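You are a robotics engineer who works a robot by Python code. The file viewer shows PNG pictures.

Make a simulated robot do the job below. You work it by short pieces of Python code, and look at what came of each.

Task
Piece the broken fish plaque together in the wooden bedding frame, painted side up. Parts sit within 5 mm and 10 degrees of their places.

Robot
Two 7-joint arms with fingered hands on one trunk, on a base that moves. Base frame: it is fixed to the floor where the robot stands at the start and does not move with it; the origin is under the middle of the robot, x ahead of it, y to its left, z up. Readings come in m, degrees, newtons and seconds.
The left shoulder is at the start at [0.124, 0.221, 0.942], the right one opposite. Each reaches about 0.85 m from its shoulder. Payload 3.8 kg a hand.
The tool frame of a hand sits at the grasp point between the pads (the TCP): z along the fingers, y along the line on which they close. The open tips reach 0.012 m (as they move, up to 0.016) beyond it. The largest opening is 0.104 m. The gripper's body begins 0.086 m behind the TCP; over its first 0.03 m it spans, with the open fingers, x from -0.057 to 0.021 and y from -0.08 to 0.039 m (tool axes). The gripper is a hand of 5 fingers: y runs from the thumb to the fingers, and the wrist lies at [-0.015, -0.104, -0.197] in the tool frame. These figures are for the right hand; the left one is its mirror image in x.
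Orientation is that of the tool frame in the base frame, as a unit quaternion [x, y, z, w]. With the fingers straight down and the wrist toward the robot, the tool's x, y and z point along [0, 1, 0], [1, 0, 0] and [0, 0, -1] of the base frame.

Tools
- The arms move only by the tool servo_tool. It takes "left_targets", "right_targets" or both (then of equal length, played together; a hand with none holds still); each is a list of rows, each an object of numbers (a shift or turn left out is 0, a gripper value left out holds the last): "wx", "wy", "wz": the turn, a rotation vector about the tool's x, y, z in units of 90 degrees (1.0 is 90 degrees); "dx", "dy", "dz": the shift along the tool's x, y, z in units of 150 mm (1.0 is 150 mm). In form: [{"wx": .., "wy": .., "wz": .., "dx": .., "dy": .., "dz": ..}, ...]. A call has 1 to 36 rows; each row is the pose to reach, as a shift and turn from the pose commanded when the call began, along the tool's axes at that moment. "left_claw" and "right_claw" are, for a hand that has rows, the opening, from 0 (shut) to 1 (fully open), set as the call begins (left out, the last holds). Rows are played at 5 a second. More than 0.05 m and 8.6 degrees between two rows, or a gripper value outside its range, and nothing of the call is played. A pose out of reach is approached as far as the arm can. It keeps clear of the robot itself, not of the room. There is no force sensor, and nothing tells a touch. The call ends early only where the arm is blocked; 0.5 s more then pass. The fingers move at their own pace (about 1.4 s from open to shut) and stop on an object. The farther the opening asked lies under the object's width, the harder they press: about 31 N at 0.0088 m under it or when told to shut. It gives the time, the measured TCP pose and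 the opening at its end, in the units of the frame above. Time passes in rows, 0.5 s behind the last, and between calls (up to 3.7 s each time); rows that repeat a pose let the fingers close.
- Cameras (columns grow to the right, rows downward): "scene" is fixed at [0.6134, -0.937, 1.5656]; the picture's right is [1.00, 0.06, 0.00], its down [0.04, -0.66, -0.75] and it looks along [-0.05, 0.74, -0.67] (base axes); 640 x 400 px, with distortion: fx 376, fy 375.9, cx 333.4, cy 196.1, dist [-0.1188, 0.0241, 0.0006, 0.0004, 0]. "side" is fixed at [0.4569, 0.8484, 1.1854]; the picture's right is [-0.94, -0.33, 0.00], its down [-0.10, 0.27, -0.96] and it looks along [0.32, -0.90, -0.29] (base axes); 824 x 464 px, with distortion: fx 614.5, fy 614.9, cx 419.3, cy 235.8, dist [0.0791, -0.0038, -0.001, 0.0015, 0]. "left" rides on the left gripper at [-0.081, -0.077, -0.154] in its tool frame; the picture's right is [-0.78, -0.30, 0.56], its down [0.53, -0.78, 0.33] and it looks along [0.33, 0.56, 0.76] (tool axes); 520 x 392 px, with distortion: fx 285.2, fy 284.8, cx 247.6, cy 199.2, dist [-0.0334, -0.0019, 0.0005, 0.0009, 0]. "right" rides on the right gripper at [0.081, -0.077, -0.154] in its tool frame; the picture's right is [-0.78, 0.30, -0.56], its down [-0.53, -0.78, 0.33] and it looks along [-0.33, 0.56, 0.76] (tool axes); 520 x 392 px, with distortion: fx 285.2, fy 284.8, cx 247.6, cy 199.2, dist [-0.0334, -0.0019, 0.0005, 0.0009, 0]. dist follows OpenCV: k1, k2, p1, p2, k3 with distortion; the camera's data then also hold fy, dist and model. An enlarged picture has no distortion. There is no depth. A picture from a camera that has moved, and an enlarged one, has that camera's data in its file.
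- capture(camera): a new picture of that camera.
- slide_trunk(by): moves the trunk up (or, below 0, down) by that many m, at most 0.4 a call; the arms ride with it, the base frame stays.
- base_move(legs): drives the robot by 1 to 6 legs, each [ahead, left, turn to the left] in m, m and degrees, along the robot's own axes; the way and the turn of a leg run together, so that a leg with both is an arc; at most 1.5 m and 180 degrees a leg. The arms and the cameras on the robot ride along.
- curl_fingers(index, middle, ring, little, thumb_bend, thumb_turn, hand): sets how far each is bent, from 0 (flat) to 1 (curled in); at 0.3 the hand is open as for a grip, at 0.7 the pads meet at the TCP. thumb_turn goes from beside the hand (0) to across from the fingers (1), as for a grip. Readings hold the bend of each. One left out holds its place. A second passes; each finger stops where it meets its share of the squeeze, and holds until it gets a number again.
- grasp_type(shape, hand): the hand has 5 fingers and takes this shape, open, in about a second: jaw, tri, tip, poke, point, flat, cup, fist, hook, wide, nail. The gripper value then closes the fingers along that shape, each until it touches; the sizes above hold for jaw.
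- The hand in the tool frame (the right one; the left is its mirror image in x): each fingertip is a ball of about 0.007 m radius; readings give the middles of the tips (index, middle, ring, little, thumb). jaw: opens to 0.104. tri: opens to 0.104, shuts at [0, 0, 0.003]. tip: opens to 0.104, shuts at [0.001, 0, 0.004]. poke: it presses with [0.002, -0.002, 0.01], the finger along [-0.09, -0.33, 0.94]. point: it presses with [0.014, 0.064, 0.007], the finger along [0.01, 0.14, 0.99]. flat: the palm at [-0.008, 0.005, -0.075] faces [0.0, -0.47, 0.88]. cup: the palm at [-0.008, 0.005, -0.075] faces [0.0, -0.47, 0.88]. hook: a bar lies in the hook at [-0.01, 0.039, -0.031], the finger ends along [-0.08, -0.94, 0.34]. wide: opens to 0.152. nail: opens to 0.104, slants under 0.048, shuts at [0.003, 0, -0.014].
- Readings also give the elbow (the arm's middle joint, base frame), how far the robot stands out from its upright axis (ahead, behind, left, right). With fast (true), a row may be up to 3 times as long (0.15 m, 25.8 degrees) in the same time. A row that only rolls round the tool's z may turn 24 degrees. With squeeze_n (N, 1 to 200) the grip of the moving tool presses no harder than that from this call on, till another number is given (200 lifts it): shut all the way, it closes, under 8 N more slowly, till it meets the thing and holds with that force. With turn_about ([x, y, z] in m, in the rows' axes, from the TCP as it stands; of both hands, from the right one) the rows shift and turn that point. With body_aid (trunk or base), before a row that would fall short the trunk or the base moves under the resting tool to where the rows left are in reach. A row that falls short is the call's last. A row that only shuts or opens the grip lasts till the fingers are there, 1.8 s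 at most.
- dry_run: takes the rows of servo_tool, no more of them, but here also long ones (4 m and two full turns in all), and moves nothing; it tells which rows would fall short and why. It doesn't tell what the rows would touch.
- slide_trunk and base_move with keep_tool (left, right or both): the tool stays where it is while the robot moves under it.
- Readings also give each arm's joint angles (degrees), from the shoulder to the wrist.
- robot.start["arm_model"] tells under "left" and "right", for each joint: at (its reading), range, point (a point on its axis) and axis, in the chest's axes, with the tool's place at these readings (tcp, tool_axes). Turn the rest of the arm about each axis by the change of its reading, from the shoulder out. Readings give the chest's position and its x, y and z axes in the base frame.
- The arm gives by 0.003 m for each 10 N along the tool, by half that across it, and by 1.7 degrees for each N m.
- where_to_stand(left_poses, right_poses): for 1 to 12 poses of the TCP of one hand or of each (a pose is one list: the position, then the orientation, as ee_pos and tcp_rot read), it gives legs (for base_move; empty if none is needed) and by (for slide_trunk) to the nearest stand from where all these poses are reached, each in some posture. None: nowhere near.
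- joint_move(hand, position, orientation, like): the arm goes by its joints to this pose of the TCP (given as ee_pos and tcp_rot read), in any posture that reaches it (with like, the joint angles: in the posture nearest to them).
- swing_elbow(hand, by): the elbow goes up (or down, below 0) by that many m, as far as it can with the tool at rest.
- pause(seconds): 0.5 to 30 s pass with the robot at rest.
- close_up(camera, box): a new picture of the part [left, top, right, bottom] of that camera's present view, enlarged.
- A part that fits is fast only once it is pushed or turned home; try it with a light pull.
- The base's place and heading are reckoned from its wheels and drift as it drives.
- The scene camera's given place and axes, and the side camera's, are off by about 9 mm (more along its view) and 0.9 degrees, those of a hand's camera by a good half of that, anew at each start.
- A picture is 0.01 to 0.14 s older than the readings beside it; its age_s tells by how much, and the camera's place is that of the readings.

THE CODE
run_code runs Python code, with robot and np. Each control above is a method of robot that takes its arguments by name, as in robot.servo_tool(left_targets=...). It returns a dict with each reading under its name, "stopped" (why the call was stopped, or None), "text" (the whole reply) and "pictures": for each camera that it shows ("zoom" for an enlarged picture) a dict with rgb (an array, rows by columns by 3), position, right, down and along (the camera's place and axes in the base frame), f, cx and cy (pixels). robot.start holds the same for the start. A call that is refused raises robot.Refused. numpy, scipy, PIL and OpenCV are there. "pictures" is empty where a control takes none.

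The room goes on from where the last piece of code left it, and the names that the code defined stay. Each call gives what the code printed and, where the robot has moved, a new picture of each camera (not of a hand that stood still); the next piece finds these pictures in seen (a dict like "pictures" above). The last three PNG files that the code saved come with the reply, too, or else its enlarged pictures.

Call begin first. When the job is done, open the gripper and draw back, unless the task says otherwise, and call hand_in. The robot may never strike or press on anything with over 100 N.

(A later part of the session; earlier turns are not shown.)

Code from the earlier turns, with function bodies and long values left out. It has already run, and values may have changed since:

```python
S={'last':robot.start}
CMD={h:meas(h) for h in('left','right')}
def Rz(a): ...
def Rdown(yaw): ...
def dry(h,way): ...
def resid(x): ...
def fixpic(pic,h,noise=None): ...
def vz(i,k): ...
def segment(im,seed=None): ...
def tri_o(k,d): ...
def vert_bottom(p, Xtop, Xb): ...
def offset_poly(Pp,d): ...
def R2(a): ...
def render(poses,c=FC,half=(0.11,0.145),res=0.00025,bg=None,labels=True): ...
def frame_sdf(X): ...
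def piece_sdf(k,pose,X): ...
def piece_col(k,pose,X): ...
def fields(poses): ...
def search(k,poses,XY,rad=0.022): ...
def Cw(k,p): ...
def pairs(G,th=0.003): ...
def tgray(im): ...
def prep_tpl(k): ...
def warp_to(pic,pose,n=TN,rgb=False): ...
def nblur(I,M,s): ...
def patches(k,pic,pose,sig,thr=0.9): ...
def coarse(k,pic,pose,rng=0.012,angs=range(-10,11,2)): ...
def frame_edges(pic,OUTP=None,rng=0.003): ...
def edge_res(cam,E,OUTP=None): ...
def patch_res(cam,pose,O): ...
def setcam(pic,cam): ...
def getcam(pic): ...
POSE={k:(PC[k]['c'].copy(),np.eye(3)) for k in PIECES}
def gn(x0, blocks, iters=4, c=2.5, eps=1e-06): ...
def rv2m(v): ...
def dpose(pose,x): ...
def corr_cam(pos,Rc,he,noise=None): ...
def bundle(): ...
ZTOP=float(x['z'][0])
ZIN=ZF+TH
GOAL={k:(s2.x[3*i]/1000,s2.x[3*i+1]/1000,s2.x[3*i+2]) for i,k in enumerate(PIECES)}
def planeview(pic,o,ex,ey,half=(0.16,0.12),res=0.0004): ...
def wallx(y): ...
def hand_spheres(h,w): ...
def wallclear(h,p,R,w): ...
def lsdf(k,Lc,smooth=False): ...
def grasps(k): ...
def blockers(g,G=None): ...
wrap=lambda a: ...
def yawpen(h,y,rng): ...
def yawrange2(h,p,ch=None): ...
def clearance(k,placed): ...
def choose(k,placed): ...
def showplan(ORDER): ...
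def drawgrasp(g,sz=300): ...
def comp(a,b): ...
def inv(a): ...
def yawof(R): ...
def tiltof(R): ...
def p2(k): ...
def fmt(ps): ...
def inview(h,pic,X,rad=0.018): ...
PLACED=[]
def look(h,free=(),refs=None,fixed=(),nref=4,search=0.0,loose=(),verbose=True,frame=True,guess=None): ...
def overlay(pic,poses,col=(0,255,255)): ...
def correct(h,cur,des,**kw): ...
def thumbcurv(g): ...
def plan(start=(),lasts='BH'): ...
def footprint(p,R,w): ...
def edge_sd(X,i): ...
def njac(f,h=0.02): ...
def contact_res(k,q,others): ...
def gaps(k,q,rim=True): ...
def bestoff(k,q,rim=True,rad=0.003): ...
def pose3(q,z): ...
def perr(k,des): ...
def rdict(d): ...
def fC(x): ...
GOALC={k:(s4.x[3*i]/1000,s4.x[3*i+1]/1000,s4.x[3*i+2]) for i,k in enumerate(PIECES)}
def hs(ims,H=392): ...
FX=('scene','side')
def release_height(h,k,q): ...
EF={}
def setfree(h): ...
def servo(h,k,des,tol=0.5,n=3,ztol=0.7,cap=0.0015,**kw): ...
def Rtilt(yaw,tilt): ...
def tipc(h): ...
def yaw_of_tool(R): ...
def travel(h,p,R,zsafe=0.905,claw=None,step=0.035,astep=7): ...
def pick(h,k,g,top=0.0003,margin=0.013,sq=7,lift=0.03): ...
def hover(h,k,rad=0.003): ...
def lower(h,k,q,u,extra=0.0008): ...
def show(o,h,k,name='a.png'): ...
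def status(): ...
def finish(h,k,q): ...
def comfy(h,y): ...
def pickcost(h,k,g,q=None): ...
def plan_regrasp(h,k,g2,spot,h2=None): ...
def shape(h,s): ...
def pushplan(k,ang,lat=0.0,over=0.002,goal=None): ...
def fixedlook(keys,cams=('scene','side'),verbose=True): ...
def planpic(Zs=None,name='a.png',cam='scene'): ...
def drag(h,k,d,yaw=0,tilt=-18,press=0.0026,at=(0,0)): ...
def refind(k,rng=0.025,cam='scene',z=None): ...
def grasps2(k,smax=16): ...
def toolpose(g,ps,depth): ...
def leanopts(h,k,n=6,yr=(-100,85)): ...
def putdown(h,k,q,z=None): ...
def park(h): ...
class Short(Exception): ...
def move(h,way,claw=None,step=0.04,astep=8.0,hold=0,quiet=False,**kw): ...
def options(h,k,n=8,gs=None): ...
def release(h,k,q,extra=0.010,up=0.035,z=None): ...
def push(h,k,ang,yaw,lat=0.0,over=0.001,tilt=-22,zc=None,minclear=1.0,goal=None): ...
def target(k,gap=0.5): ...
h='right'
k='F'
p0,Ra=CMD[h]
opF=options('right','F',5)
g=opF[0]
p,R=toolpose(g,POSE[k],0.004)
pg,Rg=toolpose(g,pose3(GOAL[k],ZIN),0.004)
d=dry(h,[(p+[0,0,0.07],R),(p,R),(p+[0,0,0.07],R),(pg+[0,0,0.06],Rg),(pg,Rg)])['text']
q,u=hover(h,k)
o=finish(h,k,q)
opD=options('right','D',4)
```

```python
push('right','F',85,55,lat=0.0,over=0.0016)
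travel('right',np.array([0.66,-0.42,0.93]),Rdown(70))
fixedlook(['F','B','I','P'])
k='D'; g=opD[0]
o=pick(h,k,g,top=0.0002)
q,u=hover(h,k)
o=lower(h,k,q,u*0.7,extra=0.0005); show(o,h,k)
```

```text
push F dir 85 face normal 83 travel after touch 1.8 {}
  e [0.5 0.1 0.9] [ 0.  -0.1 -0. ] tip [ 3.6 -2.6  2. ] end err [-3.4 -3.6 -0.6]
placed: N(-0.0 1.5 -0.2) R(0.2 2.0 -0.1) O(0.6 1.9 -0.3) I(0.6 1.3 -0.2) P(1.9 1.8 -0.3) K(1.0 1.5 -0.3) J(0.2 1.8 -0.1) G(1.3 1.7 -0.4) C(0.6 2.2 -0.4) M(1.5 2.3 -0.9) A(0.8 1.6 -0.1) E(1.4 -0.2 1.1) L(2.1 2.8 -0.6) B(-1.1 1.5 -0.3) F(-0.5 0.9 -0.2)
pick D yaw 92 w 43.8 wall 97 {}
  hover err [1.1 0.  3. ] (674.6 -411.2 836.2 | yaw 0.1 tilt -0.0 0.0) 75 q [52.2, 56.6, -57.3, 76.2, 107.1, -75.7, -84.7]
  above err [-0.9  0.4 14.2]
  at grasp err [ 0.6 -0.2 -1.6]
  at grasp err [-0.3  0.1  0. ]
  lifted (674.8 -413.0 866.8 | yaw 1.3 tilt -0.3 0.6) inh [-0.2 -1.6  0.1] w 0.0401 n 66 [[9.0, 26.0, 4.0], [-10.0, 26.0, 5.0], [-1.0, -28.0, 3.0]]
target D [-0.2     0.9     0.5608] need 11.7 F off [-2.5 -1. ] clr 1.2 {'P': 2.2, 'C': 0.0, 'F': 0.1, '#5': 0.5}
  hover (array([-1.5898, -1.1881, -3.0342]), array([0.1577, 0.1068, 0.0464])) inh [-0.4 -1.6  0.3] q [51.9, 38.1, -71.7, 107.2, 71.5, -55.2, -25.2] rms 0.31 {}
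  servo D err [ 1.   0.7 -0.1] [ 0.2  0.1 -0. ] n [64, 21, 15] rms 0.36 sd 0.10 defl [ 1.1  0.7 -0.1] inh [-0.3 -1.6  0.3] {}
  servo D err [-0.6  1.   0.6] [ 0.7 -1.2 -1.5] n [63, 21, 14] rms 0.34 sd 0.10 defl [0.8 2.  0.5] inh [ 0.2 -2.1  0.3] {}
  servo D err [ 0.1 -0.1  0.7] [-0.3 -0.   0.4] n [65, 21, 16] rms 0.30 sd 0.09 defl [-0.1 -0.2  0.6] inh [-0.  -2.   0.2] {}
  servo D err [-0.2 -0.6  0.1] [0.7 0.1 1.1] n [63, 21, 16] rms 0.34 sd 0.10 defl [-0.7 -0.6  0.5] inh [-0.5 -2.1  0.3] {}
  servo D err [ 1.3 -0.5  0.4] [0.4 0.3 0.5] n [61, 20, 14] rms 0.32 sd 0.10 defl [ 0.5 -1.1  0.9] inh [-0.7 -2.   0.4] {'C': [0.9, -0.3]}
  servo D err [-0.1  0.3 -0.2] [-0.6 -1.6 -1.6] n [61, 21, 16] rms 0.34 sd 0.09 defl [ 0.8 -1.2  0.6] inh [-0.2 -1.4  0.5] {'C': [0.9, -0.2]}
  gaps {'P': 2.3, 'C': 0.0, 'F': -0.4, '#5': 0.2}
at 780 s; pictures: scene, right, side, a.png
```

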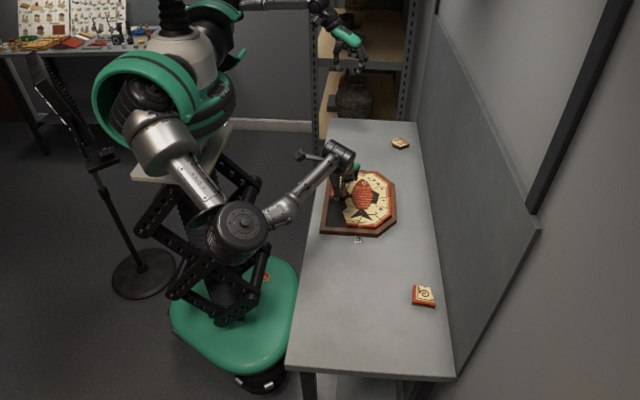

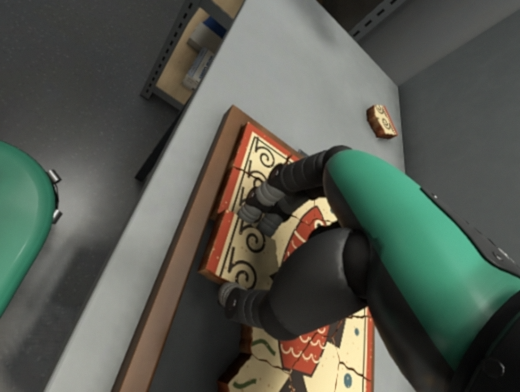

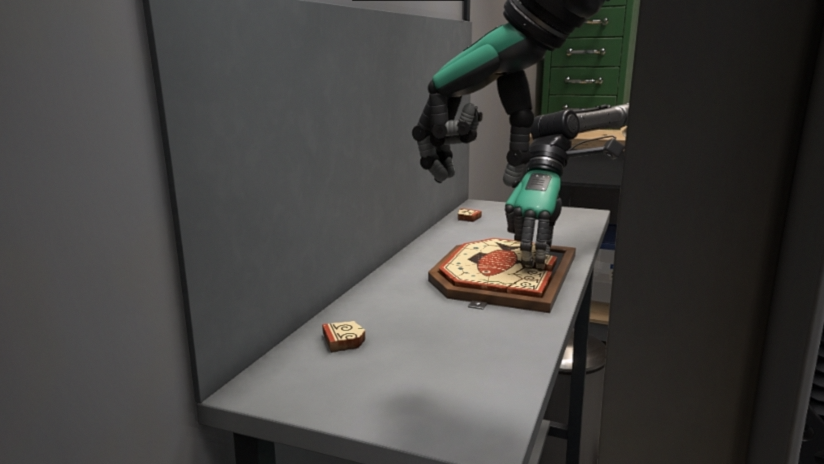

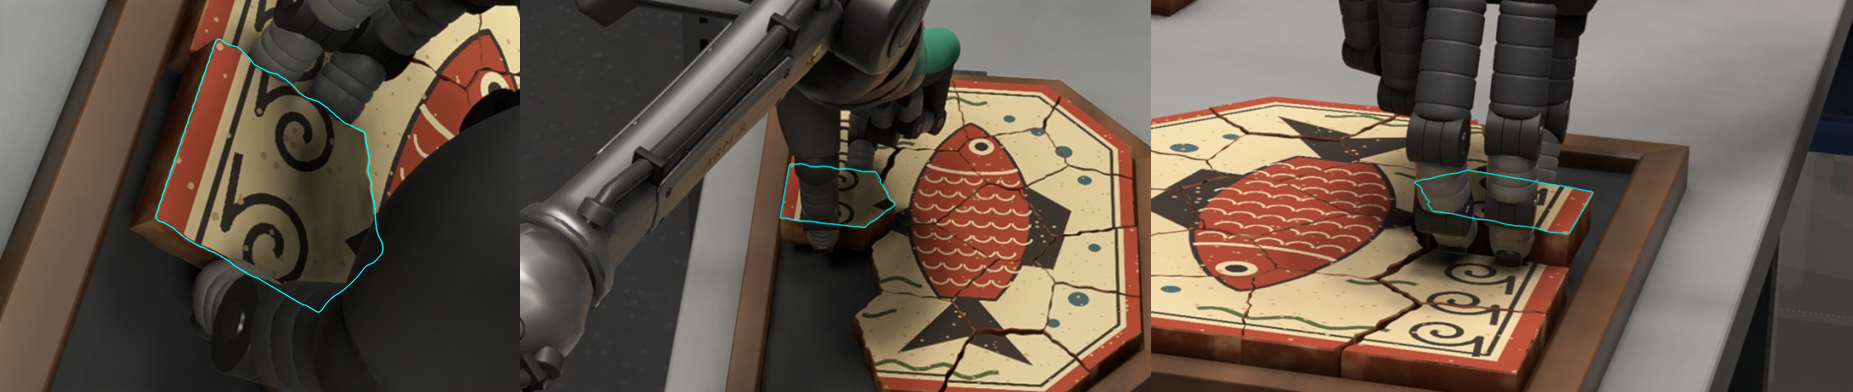

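```python
POSE['C']=o['pose']['C']
def trim(h,k,des,n=4,tol=0.5,atol=0.7,gp=0.8,gr=0.5):
    o=S['look']
    for i in range(n):
        e,a=perr(k,des)
        if np.linalg.norm(e[:2])<tol and abs(e[2])<0.7 and np.abs(a).max()<atol: break
        ez=np.clip(e,-1.5,1.5)*gp/1000
        if (o['tcp'][0]-CMD[h][0]-EF[h][0])[2]>0.0015: ez[2]=min(ez[2],0)
        mid=(POSE[k][0]-ez,rv2m(-np.radians(a)*gr)@POSE[k][1])
        move(h,[correct(h,POSE[k],mid)],hold=2,quiet=True)
        o=look(h,free=[k],verbose=False,fixed=FX); e,a=perr(k,des)
        print('  trim',k,'err',np.round(e,1),np.round(a,1),'defl',np.round((o['tcp'][0]-CMD[h][0]-EF[h][0])*1000,1),{j:np.round(o['x'][j][:2]*1000,1).tolist() for j in o['pose'] if j!=k and np.abs(o['x'][j][:2]).max()>0.0004})
    print('  gaps',rdict(gaps(k,p2(k)))); return o
q=target(k); print(np.round(np.array(q)-np.array(GOAL[k]),4)*[1000,1000,1],rdict(gaps(k,q)))
need,why=release_height(h,k,q)
o=trim(h,k,pose3(q,ZIN+need+0.0004))
```

```text
[-0.     0.7    0.359] {'P': 2.2, 'C': 0.5, 'F': 0.3, '#5': 0.7}
  trim D err [0.  0.  0.6] [-1.1 -0.5 -0.5] defl [ 0.5 -1.   1.1] {}
  trim D err [0.1 0.3 0.1] [-0.5 -0.5  0. ] defl [ 0.6 -0.7  1. ] {}
  gaps {'P': 2.0, 'C': 0.7, 'F': -0.0, '#5': 0.8}
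at 781 s; pictures: scene, side, 2722_zoom.png, 2723_zoom.png, 2724_zoom.png
```

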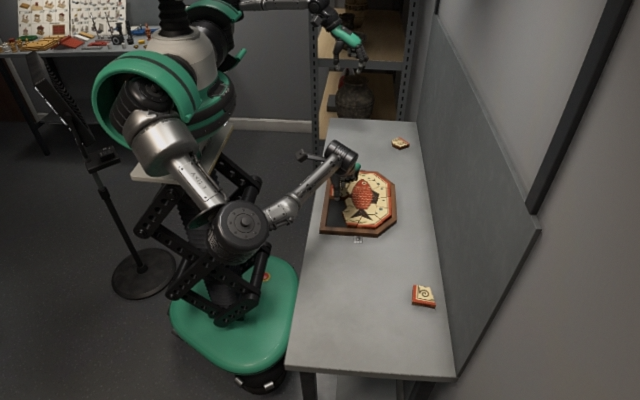

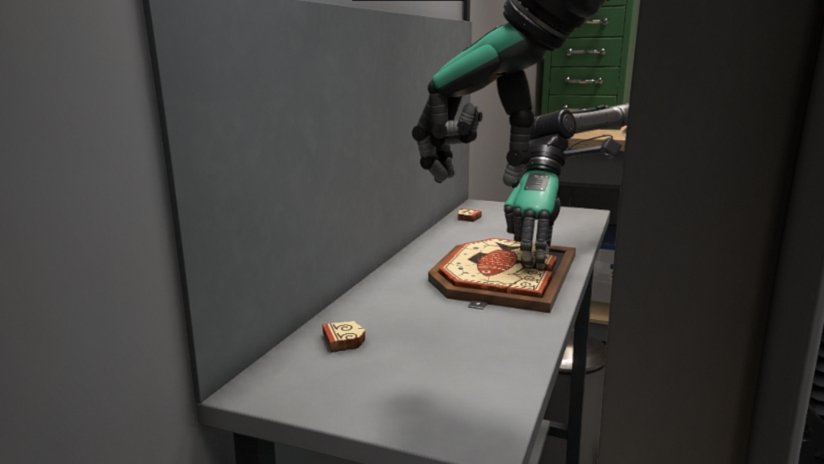

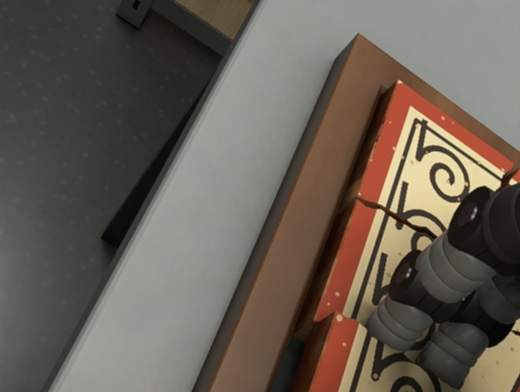

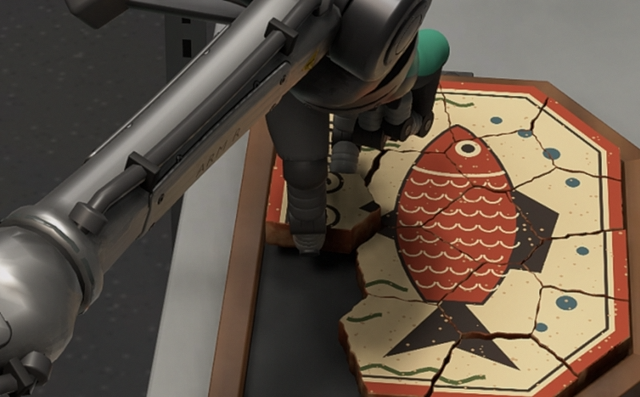

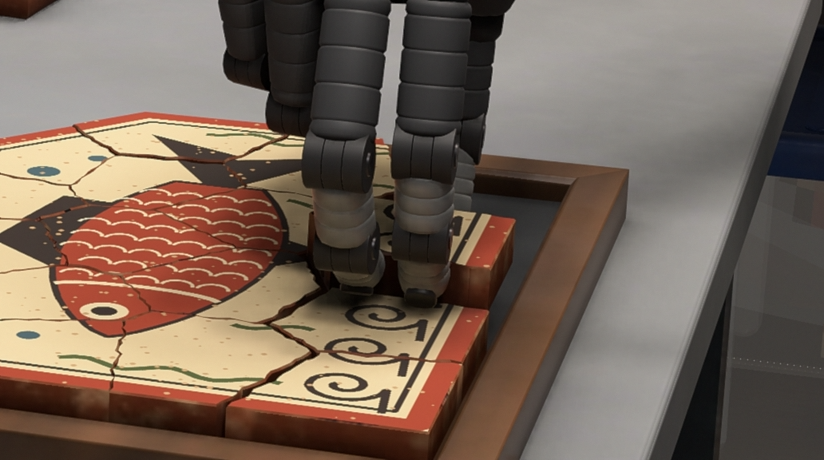

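```python
o=finish(h,k,q)
print(PLACED)
```

```text
released D (array([-1.3085, -0.5132,  0.0484]), array([ 0.0214,  0.0627, -0.0107])) rms 0.26 [70, 56, 74]
  gaps {'P': 3.6, 'C': 1.2, 'F': 1.2, '#5': -0.6}
placed: N(-0.0 1.5 -0.2) R(0.2 2.0 -0.1) O(0.6 1.9 -0.3) I(0.6 1.3 -0.2) P(1.9 2.0 -0.3) K(1.0 1.5 -0.3) J(0.2 1.8 -0.1) G(1.3 1.7 -0.4) C(1.6 2.0 -0.3) M(1.5 2.3 -0.9) A(0.8 1.6 -0.1) E(1.4 -0.2 1.1) L(2.1 2.8 -0.6) B(-1.1 1.5 -0.3) F(-0.5 1.1 -0.4) D(-1.3 0.1 0.3)
['N', 'R', 'O', 'I', 'P', 'K', 'J', 'G', 'C', 'M', 'A', 'E', 'L', 'B', 'F', 'D']
at 785 s; pictures: scene, right, side, a.png
```

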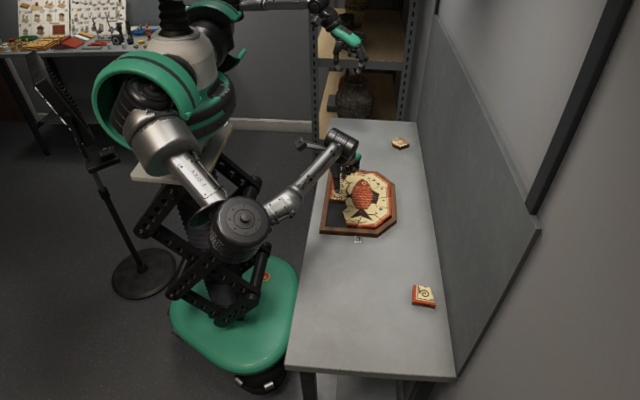

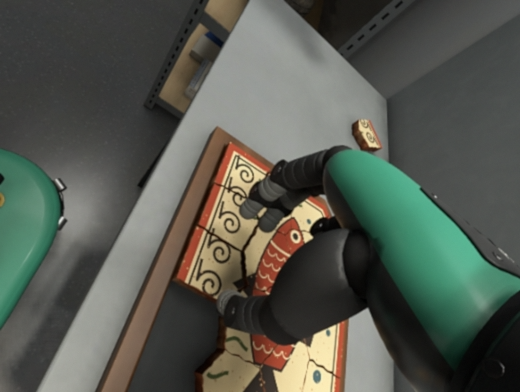

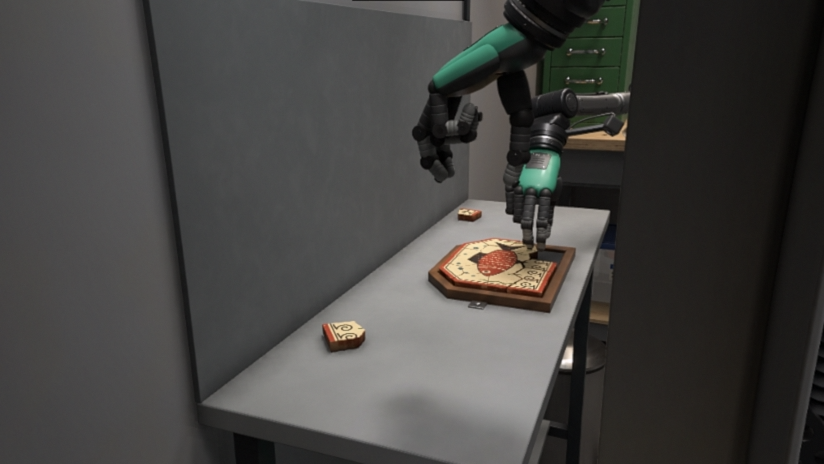

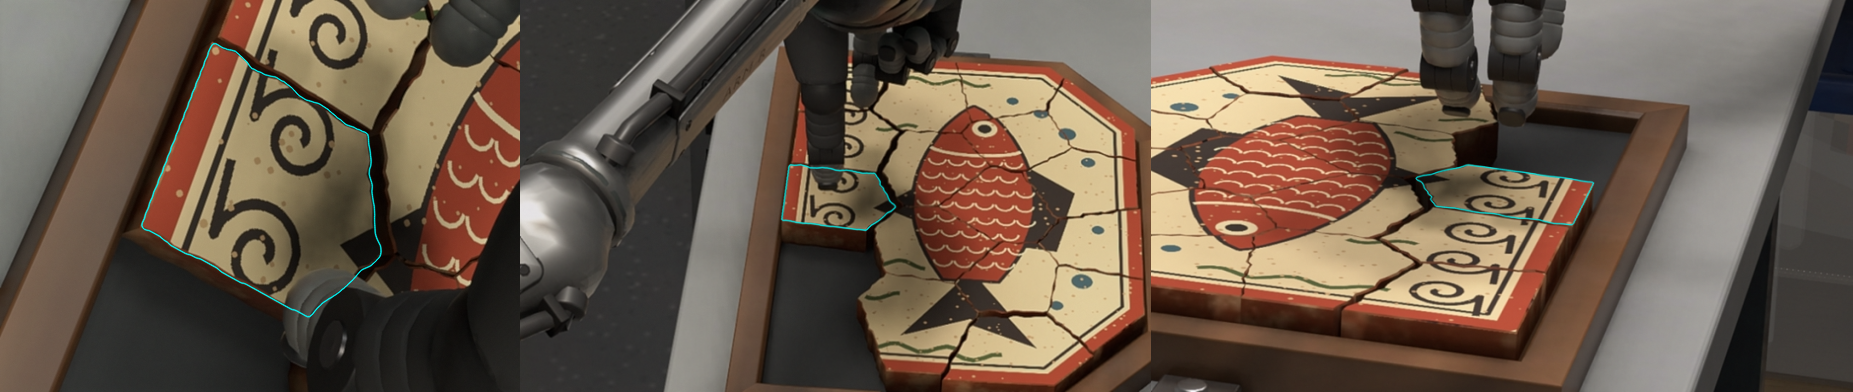

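```python
for kk in 'QH':
    print(kk, GOAL[kk], GOALC[kk], POSE[kk])
    print(' gaps at goal', rdict(gaps(kk,GOAL[kk])), ' goalc', rdict(gaps(kk,GOALC[kk])))
planpic('plan.png')
```

```text
Q (np.float64(0.5849275972128214), np.float64(-0.1540911057521738), np.float64(140.21679417320075)) (np.float64(0.5853763436925591), np.float64(-0.15318571388491767), np.float64(140.2477692464326)) (array([0.7899, 0.2056, 0.8362]), array([[1., 0., 0.],
       [0., 1., 0.],
       [0., 0., 1.]]))
 gaps at goal {'C': 1.9, 'L': 0.0, 'D': 0.1, '#5': 0.7}  goalc {'C': 1.4, 'L': 0.3, 'D': -0.9, '#5': 1.1}
H (np.float64(0.5835927642935621), np.float64(-0.20531737289525182), np.float64(7.482750427665347)) (np.float64(0.5842330016517312), np.float64(-0.2042218463909861), np.float64(7.551945960823718)) (array([ 0.7953, -0.433 ,  0.8362]), array([[1., 0., 0.],
       [0., 1., 0.],
       [0., 0., 1.]]))
 gaps at goal {'L': 2.7, '#4': 1.0, '#5': 0.9}  goalc {'L': 1.9, '#4': 2.1, '#5': 1.5}
at 785 s; pictures: a.png
```

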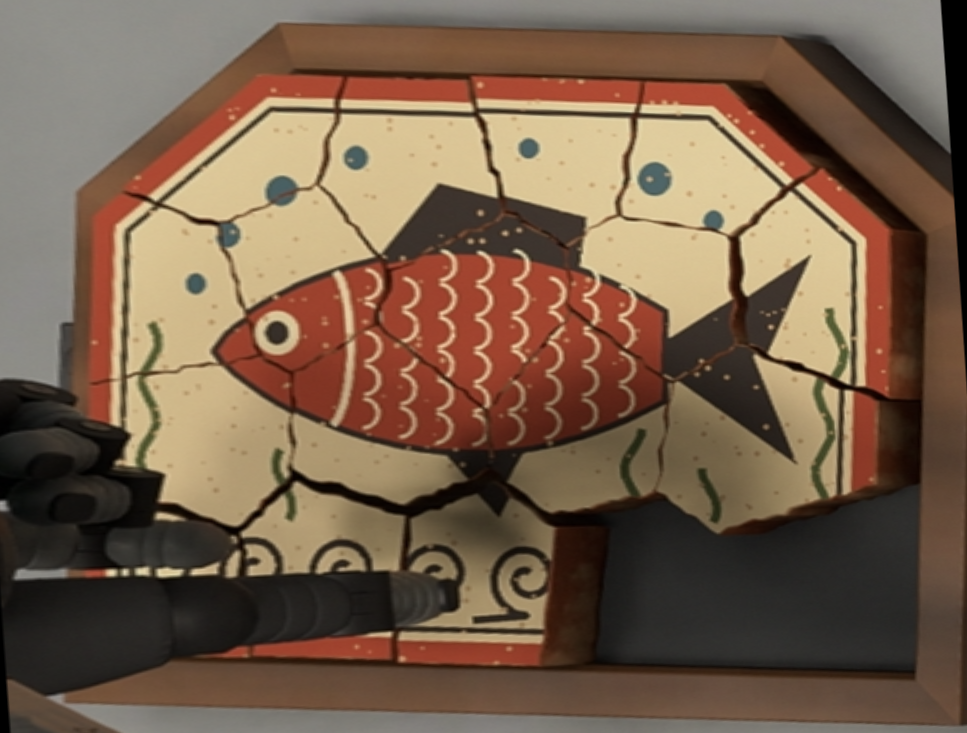

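```python
print(pushplan('D',85))
print(pushplan('D',80))
print(target('Q'))
print(CMD['right'])
```

```text
push D dir 85 face normal 83 travel after touch 2.8 {}
(array([ 0.584 , -0.1393]), array([ 0.5847, -0.1315]), 13.8)
push D dir 80 face normal 83 travel after touch 3.0 {}
(array([ 0.5811, -0.1391]), array([ 0.5825, -0.1312]), 12.1)
(np.float64(0.5848562046480905), np.float64(-0.15413541893621133), np.float64(140.40686488798912))
(array([ 0.5878, -0.1036,  0.8914]), array([[-0.9952,  0.0971, -0.0143],
       [ 0.097 ,  0.9952,  0.0119],
       [ 0.0153,  0.0105, -0.9998]]))
at 785 s; pictures: none, as the robot has not moved
```

```python
push('right','D',85,55,over=0.0016)
print(rdict(gaps('D',p2('D'))))
print(' Q gaps', rdict(gaps('Q',target('Q'))))
```

```text
push D dir 85 face normal 83 travel after touch 2.4 {}
  e [-2.6  0.1  0.6] [ 0.4 -1.3 -0.4] tip [ 2.3 -0.3  2.5] end err [-0.5 -1.5 -0.2]
{'P': 3.6, 'C': 1.2, 'F': 1.2, '#5': -0.6}
 Q gaps {'C': 2.0, 'L': 0.1, 'D': 0.2, '#5': 0.6}
at 796 s; pictures: scene, right, side, 2757_zoom.png, 2758_zoom.png, 2759_zoom.png
```

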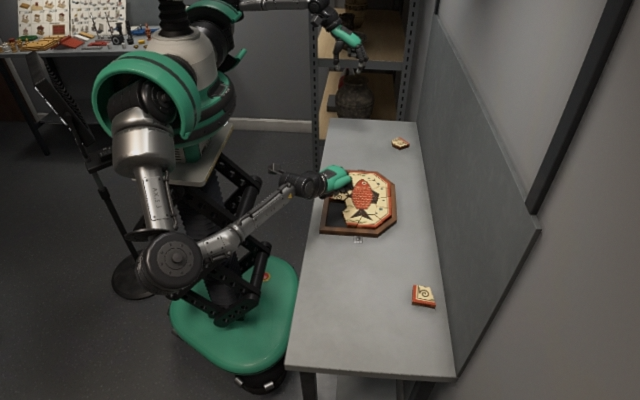

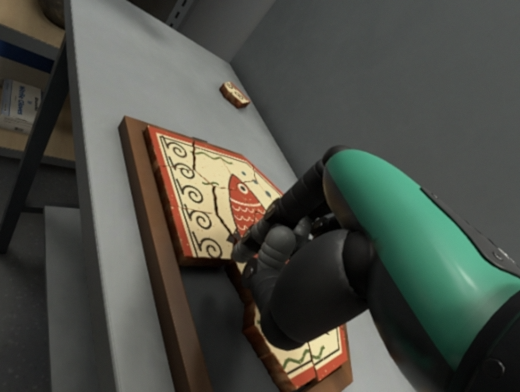

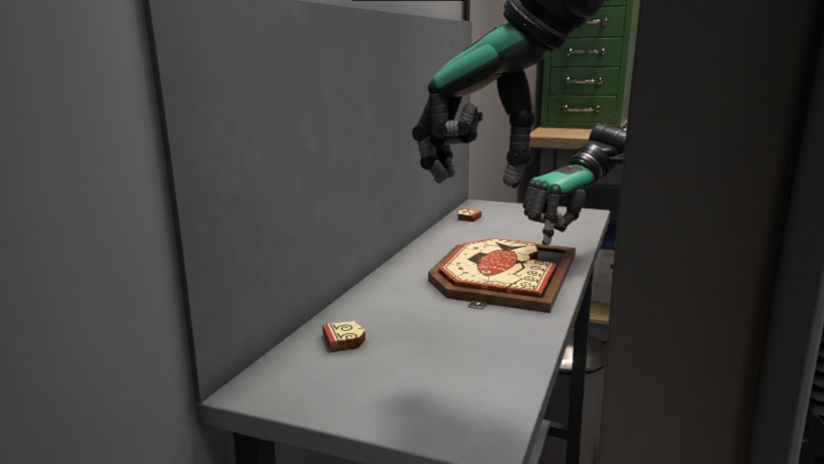

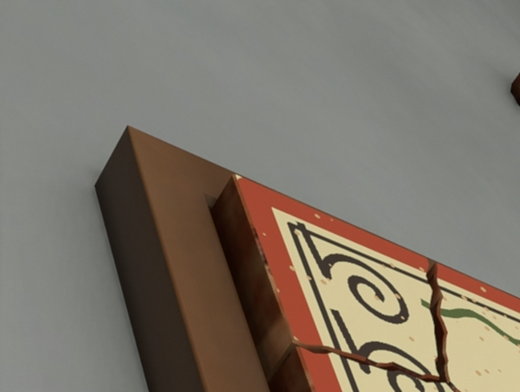

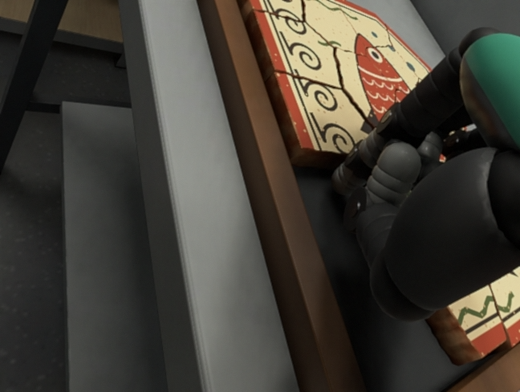

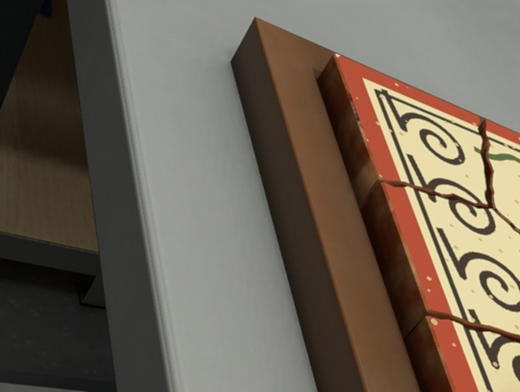

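```python
park('right')
fixedlook(PLACED)
status()
print(rdict(gaps('D',p2('D'))))
print(' Q gaps', rdict(gaps('Q',target('Q'))))
planpic()
```

```text
placed: N(-0.0 1.5 -0.2) R(0.2 2.0 -0.1) O(0.5 2.0 -0.3) I(0.5 1.3 -0.2) P(1.8 1.8 -0.3) K(1.0 1.5 -0.3) J(0.2 1.8 -0.1) G(1.3 1.7 -0.4) C(1.5 1.8 -0.2) M(1.5 2.2 -0.9) A(0.8 1.5 -0.1) E(1.4 -0.3 1.1) L(2.1 2.5 -0.4) B(-1.2 1.6 -0.3) F(-0.5 2.3 -0.2) D(-1.2 2.8 0.4)
placed: N(-0.0 1.5 -0.2) R(0.2 2.0 -0.1) O(0.5 2.0 -0.3) I(0.5 1.3 -0.2) P(1.8 1.8 -0.3) K(1.0 1.5 -0.3) J(0.2 1.8 -0.1) G(1.3 1.7 -0.4) C(1.5 1.8 -0.2) M(1.5 2.2 -0.9) A(0.8 1.5 -0.1) E(1.4 -0.3 1.1) L(2.1 2.5 -0.4) B(-1.2 1.6 -0.3) F(-0.5 2.3 -0.2) D(-1.2 2.8 0.4)
{'P': 1.9, 'C': 2.9, 'F': -0.2, '#5': -0.5}
 Q gaps {'C': 1.3, 'L': 1.2, 'D': 0.8, '#5': 0.9}
at 800 s; pictures: scene, right, side, a.png
```

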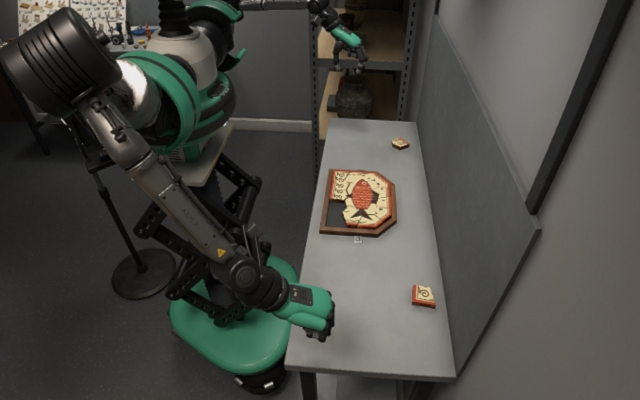

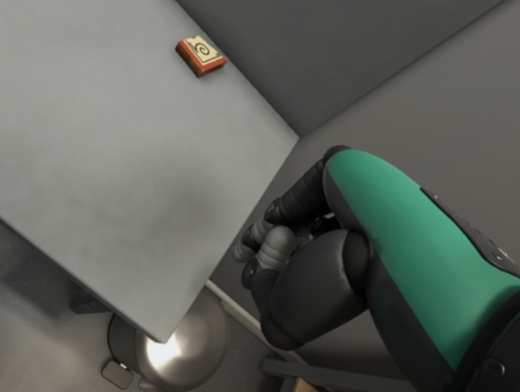

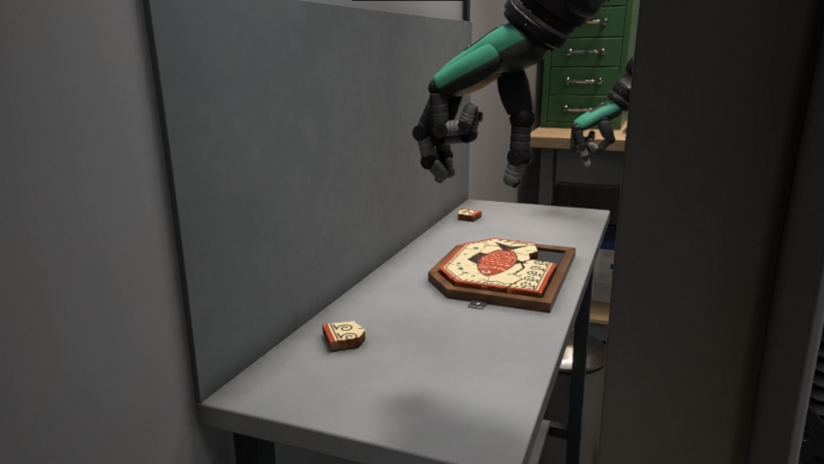

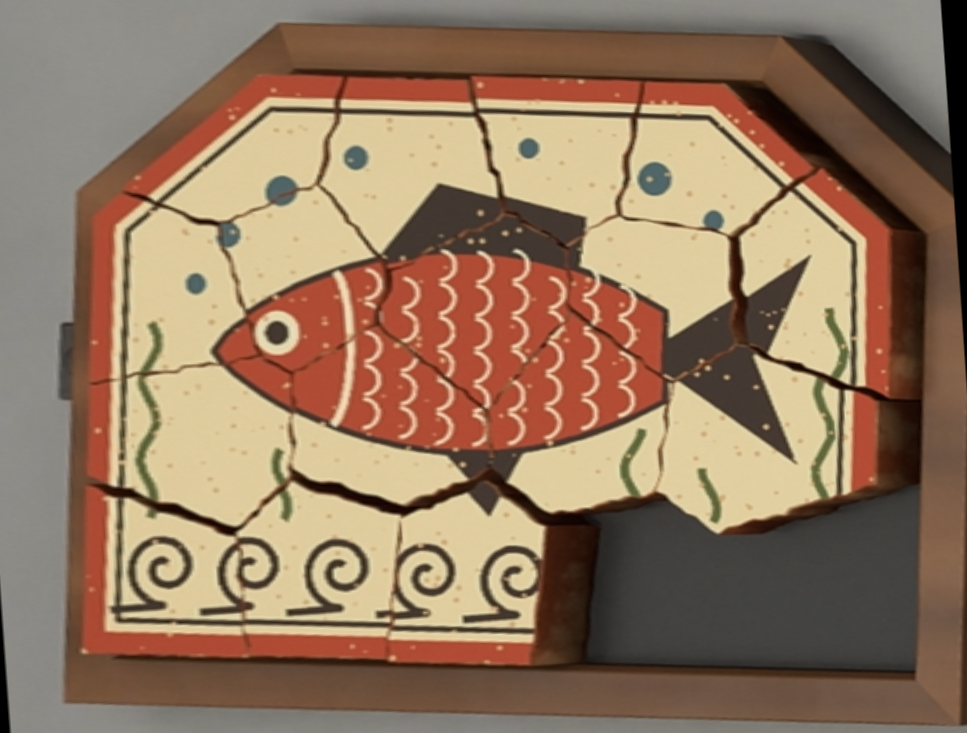

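```python
h='left';k='Q'
op=options(h,k)
print(type(op), op[0] if op else None)
```

```text
0 left Q tot 56 pick 124 place -95 s 0 cost 14 [-4.  0.  6.] cv -0.6 w 52 wall -64 HIGH D
  1 left Q tot 60 pick -128 place 12 s 0 cost 19 [ -4.  -2. -14.] cv 0.0 w 48 wall -68 HIGH C
  2 left Q tot 65 pick -136 place 4 s 7 cost 24 [-2. -3. -5.] cv -0.0 w 46 wall -85 HIGH C
  3 left Q tot 67 pick 132 place -87 s 0 cost 25 [ 13.  -8. -17.] cv 0.1 w 53 wall -66 HIGH DL
  4 left Q tot 67 pick 140 place -79 s -2 cost 25 [ 7.  3. -7.] cv 0.2 w 55 wall -73 HIGH DL
  5 left Q tot 70 pick -144 place -3 s 1 cost 29 [ 13. -16.   2.] cv -0.1 w 48 wall -91 HIGH LC
  6 left Q tot 72 pick -120 place 20 s 0 cost 30 [ 13.  17. -22.] cv -0.0 w 50 wall -54 HIGH C
  7 left Q tot 72 pick 116 place -103 s 2 cost 24 [-18.  -0.   0.] cv 0.4 w 53 wall -60 HIGH D
<class 'list'> {'k': 'Q', 'phi': 124, 'c': array([-0.0002,  0.0003]), 'w': np.float64(0.05201949587847014), 'dy': np.float64(0.0002648914719567755), 'ang': array([-3.7481,  0.2254,  5.7186]), 'amax': np.float64(9.554387855652996), 'cost': np.float64(14.041175341710183), 's': np.float64(1.734723475976807e-17), 'tips': array([[-0.0113,  0.0328],
       [-0.026 ,  0.0225],
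       [ 0.0183, -0.0271]]), 'ey': array([-0.5592,  0.829 ]), 'blk': frozenset({'D', 'H'}), 'rim': False, 'wc': np.float64(-0.06439877795336454), 'ppick': 16, 'pplace': np.float64(1.4458014566998116), 'tot': np.float64(31.486976798409994), 'how': 'RG', 'cv': [np.float32(-1.0465169), np.float32(1.0820749), np.float32(-0.5594278)], 'cost0': np.float64(13.194950735673043)}
at 800 s; pictures: none, as the robot has not moved
```

```python
g2=op[0]
g1,qs=plan_regrasp('left','Q',g2,(0.66,0.2))
print(g1['phi'],g1['w'],g1['cost'],g1['wc'],g1['ang'],qs)
```

```text
at spot: yaw -36 wall 143 {}
  at spot: yaw 44 wall 149 {}
  cost 16 g1 44 11 piece clear 11
44 0.047927541858704334 11.023756583129053 0.020775888808237615 [5.1582 5.8201 3.0877] (0.66, 0.2, np.float64(-80.0))
at 800 s; pictures: none, as the robot has not moved
```

```python
o=pick('left','Q',g1,top=-0.0005)
```

```text
pick Q yaw 44 w 47.9 wall 21 {}
  hover err [0.3 0.1 1.1] (789.6 205.2 836.2 | yaw -0.1 tilt -0.0 -0.0) 85 q [77.9, 48.3, -95.4, 82.4, 42.1, -69.4, 93.4]
  above err [-1.7  0.5 13.8]
  at grasp err [0.8 0.  0.3]
  lifted (788.8 204.0 864.9 | yaw 0.8 tilt -1.8 -1.1) inh [ 0.4 -1.7  0.2] w 0.0416 n 62 [[-8.0, 26.0, 4.0], [9.0, 27.0, 4.0], [-1.0, -31.0, 3.0]]
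at 811 s; pictures: scene, left, side, 2776_zoom.png, 2779_zoom.png, 2783_zoom.png
```

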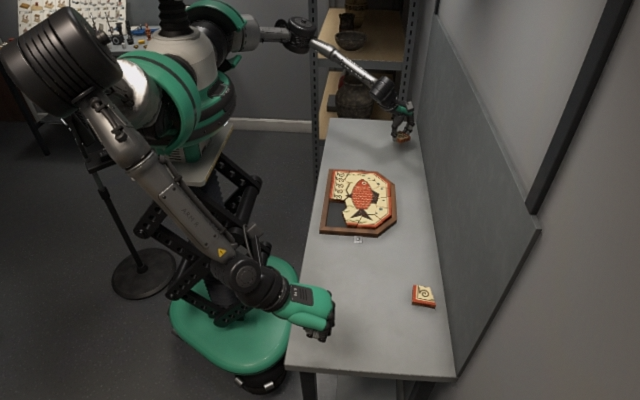

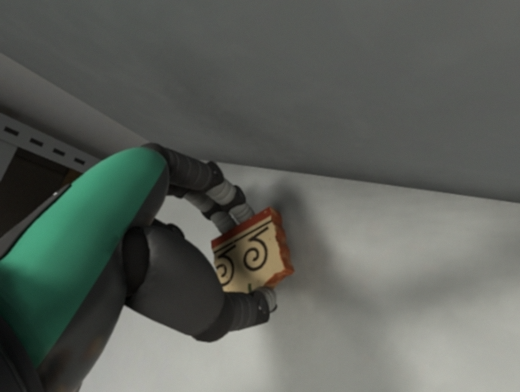

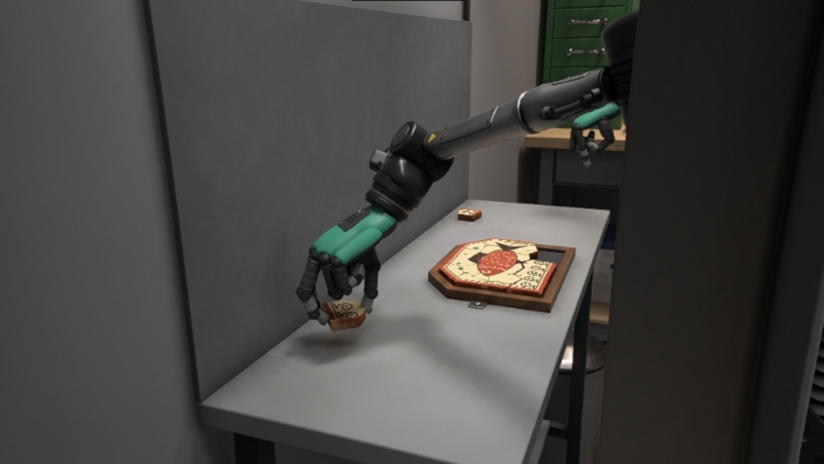

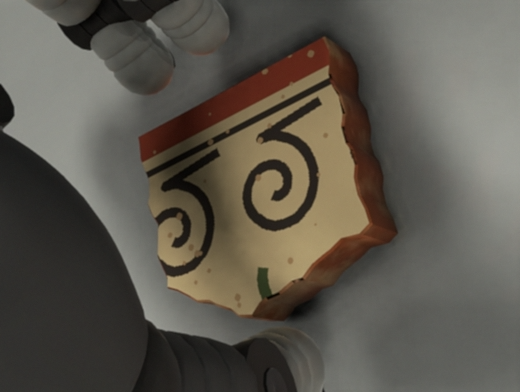

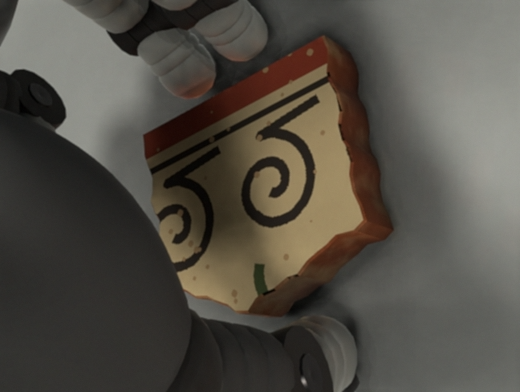

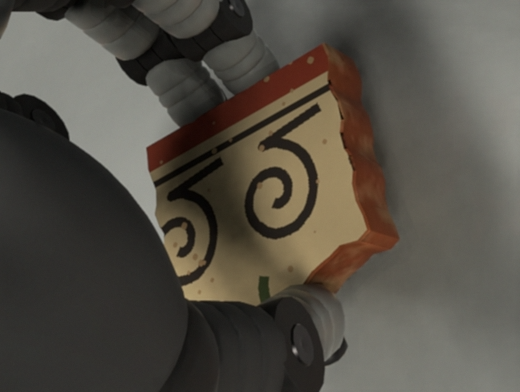

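```python
o=putdown('left','Q',qs)
op=options('left','Q')
```

```text
hover (array([-1.6827,  0.5861, -0.9484]), array([ 2.2323, -1.7473, -0.375 ])) [82.8, 78.4, -107.2, 104.3, 88.0, -26.5, -14.7]
  servo Q err [2.1 0.  1.9] [0.  0.1 0.5] n [74, None, None] rms 0.29 sd 0.82 defl [2.3 0.2 1.9] inh [ 0.7 -2.3 -0.1] {}
  servo Q err [-0.3 -0.6  1.2] [-0.1  0.   0.2] n [74, None, None] rms 0.30 sd 0.82 defl [ 1.3 -0.4  2.2] inh [ 0.7 -2.3 -0.1] {}
  released Q (array([-0.5226, -0.627 ,  0.0055]), array([-0.1615,  0.0372,  0.2973])) rms 0.30 [79, None, None]
  0 left Q tot 38 pick 44 place -95 s 0 cost 14 [-4.  0.  6.] cv -0.6 w 52 wall 150 HIGH D
  1 left Q tot 50 pick 52 place -87 s 0 cost 25 [ 13.  -8. -17.] cv 0.1 w 53 wall 155 HIGH DL
  2 left Q tot 54 pick 36 place -103 s 2 cost 24 [-18.  -0.   0.] cv 0.4 w 53 wall 146 HIGH D
  3 left Q tot 56 pick 60 place -79 s -2 cost 25 [ 7.  3. -7.] cv 0.2 w 55 wall 140 HIGH DL
  4 left Q tot 60 pick 152 place 12 s 0 cost 19 [ -4.  -2. -14.] cv 0.0 w 48 wall 42 HIGH C
  5 left Q tot 65 pick 144 place 4 s 7 cost 24 [-2. -3. -5.] cv -0.0 w 46 wall 57 HIGH C
  6 left Q tot 70 pick 136 place -3 s 1 cost 29 [ 13. -16.   2.] cv -0.1 w 48 wall 67 HIGH LC
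  7 left Q tot 72 pick 160 place 20 s 0 cost 30 [ 13.  17. -22.] cv -0.0 w 50 wall 33 HIGH C
at 821 s; pictures: scene, left, side, 2793_zoom.png, 2797_zoom.png, 2798_zoom.png
```

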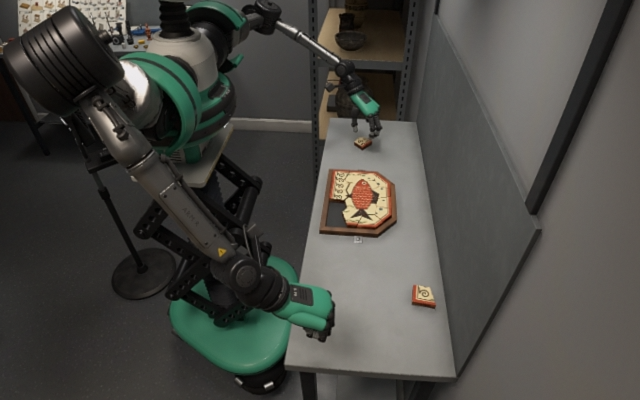

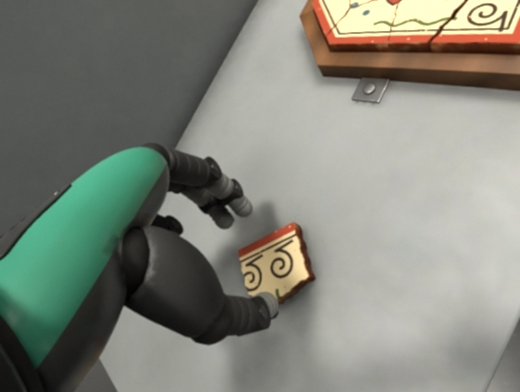

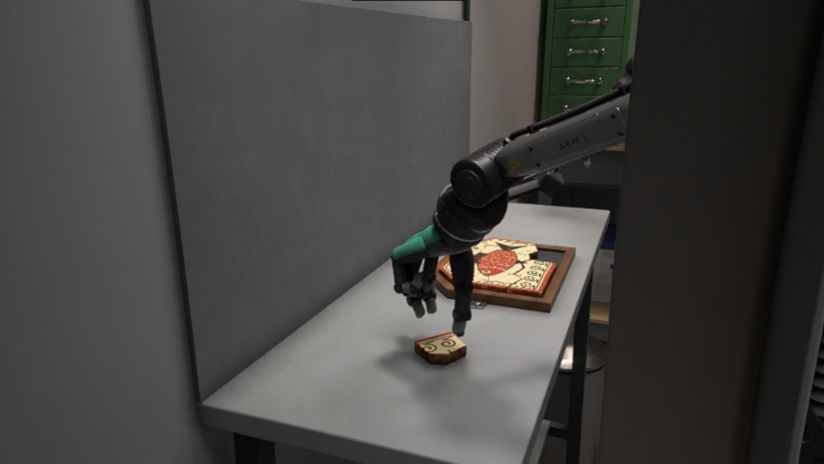

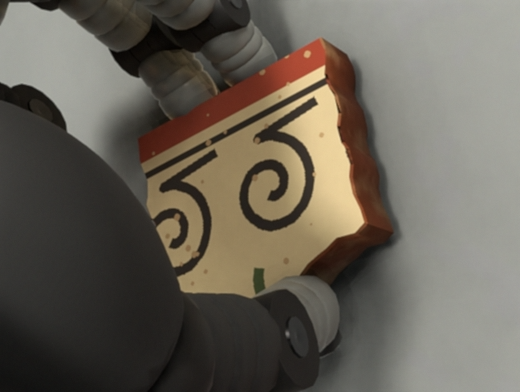

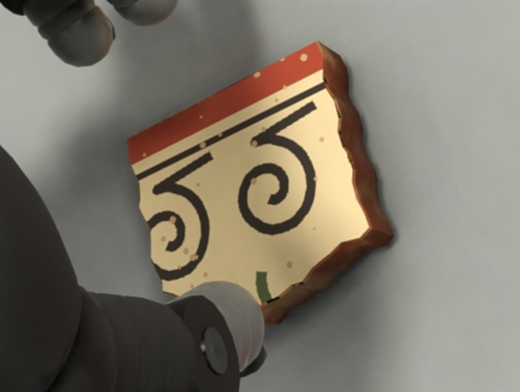

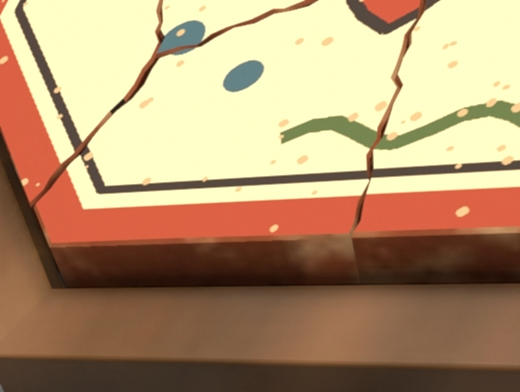

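```python
h='left';k='Q'
o=pick(h,k,op[0],top=0.0002)
q,u=hover(h,k)
print(q,u)
```

```text
pick Q yaw 44 w 52.0 wall 149 {}
  hover err [-0.8  1.5  2.6] (659.0 198.8 836.2 | yaw -79.6 tilt -0.2 0.0) 86 q [76.2, 66.5, -99.2, 114.4, 34.5, -78.1, 106.4]
  above err [-1.9 -1.1 13.9]
  at grasp err [ 1.6  0.6 -0.7]
  at grasp err [-0.4  0.2  0.1]
  lifted (657.0 198.0 867.5 | yaw -80.6 tilt -0.3 -0.6) inh [-0.3 -1.9  0.1] w 0.0469 n 71 [[-9.0, 30.0, 4.0], [9.0, 31.0, 4.0], [1.0, -32.0, 2.0]]
target Q [ 0.3     1.8    -0.0318] need 11.8 D off [-2.5 -1. ] clr 2.2 {'C': 1.3, 'L': 1.2, 'D': 0.8, '#5': 0.9}
  hover (array([ 0.1767, -1.8406, -2.4385]), array([1.3173, 0.2535, 1.6632])) inh [-1.  -1.9 -0.2] q [83.4, 31.3, -105.5, 100.6, 97.0, -39.0, -34.1] rms 0.31 {}
(np.float64(0.5851964663773445), np.float64(-0.1522684339620429), np.float64(140.18502571868055)) [-0.0025 -0.001 ]
at 837 s; pictures: scene, left, side, 2824_zoom.png, 2825_zoom.png, 2826_zoom.png
```

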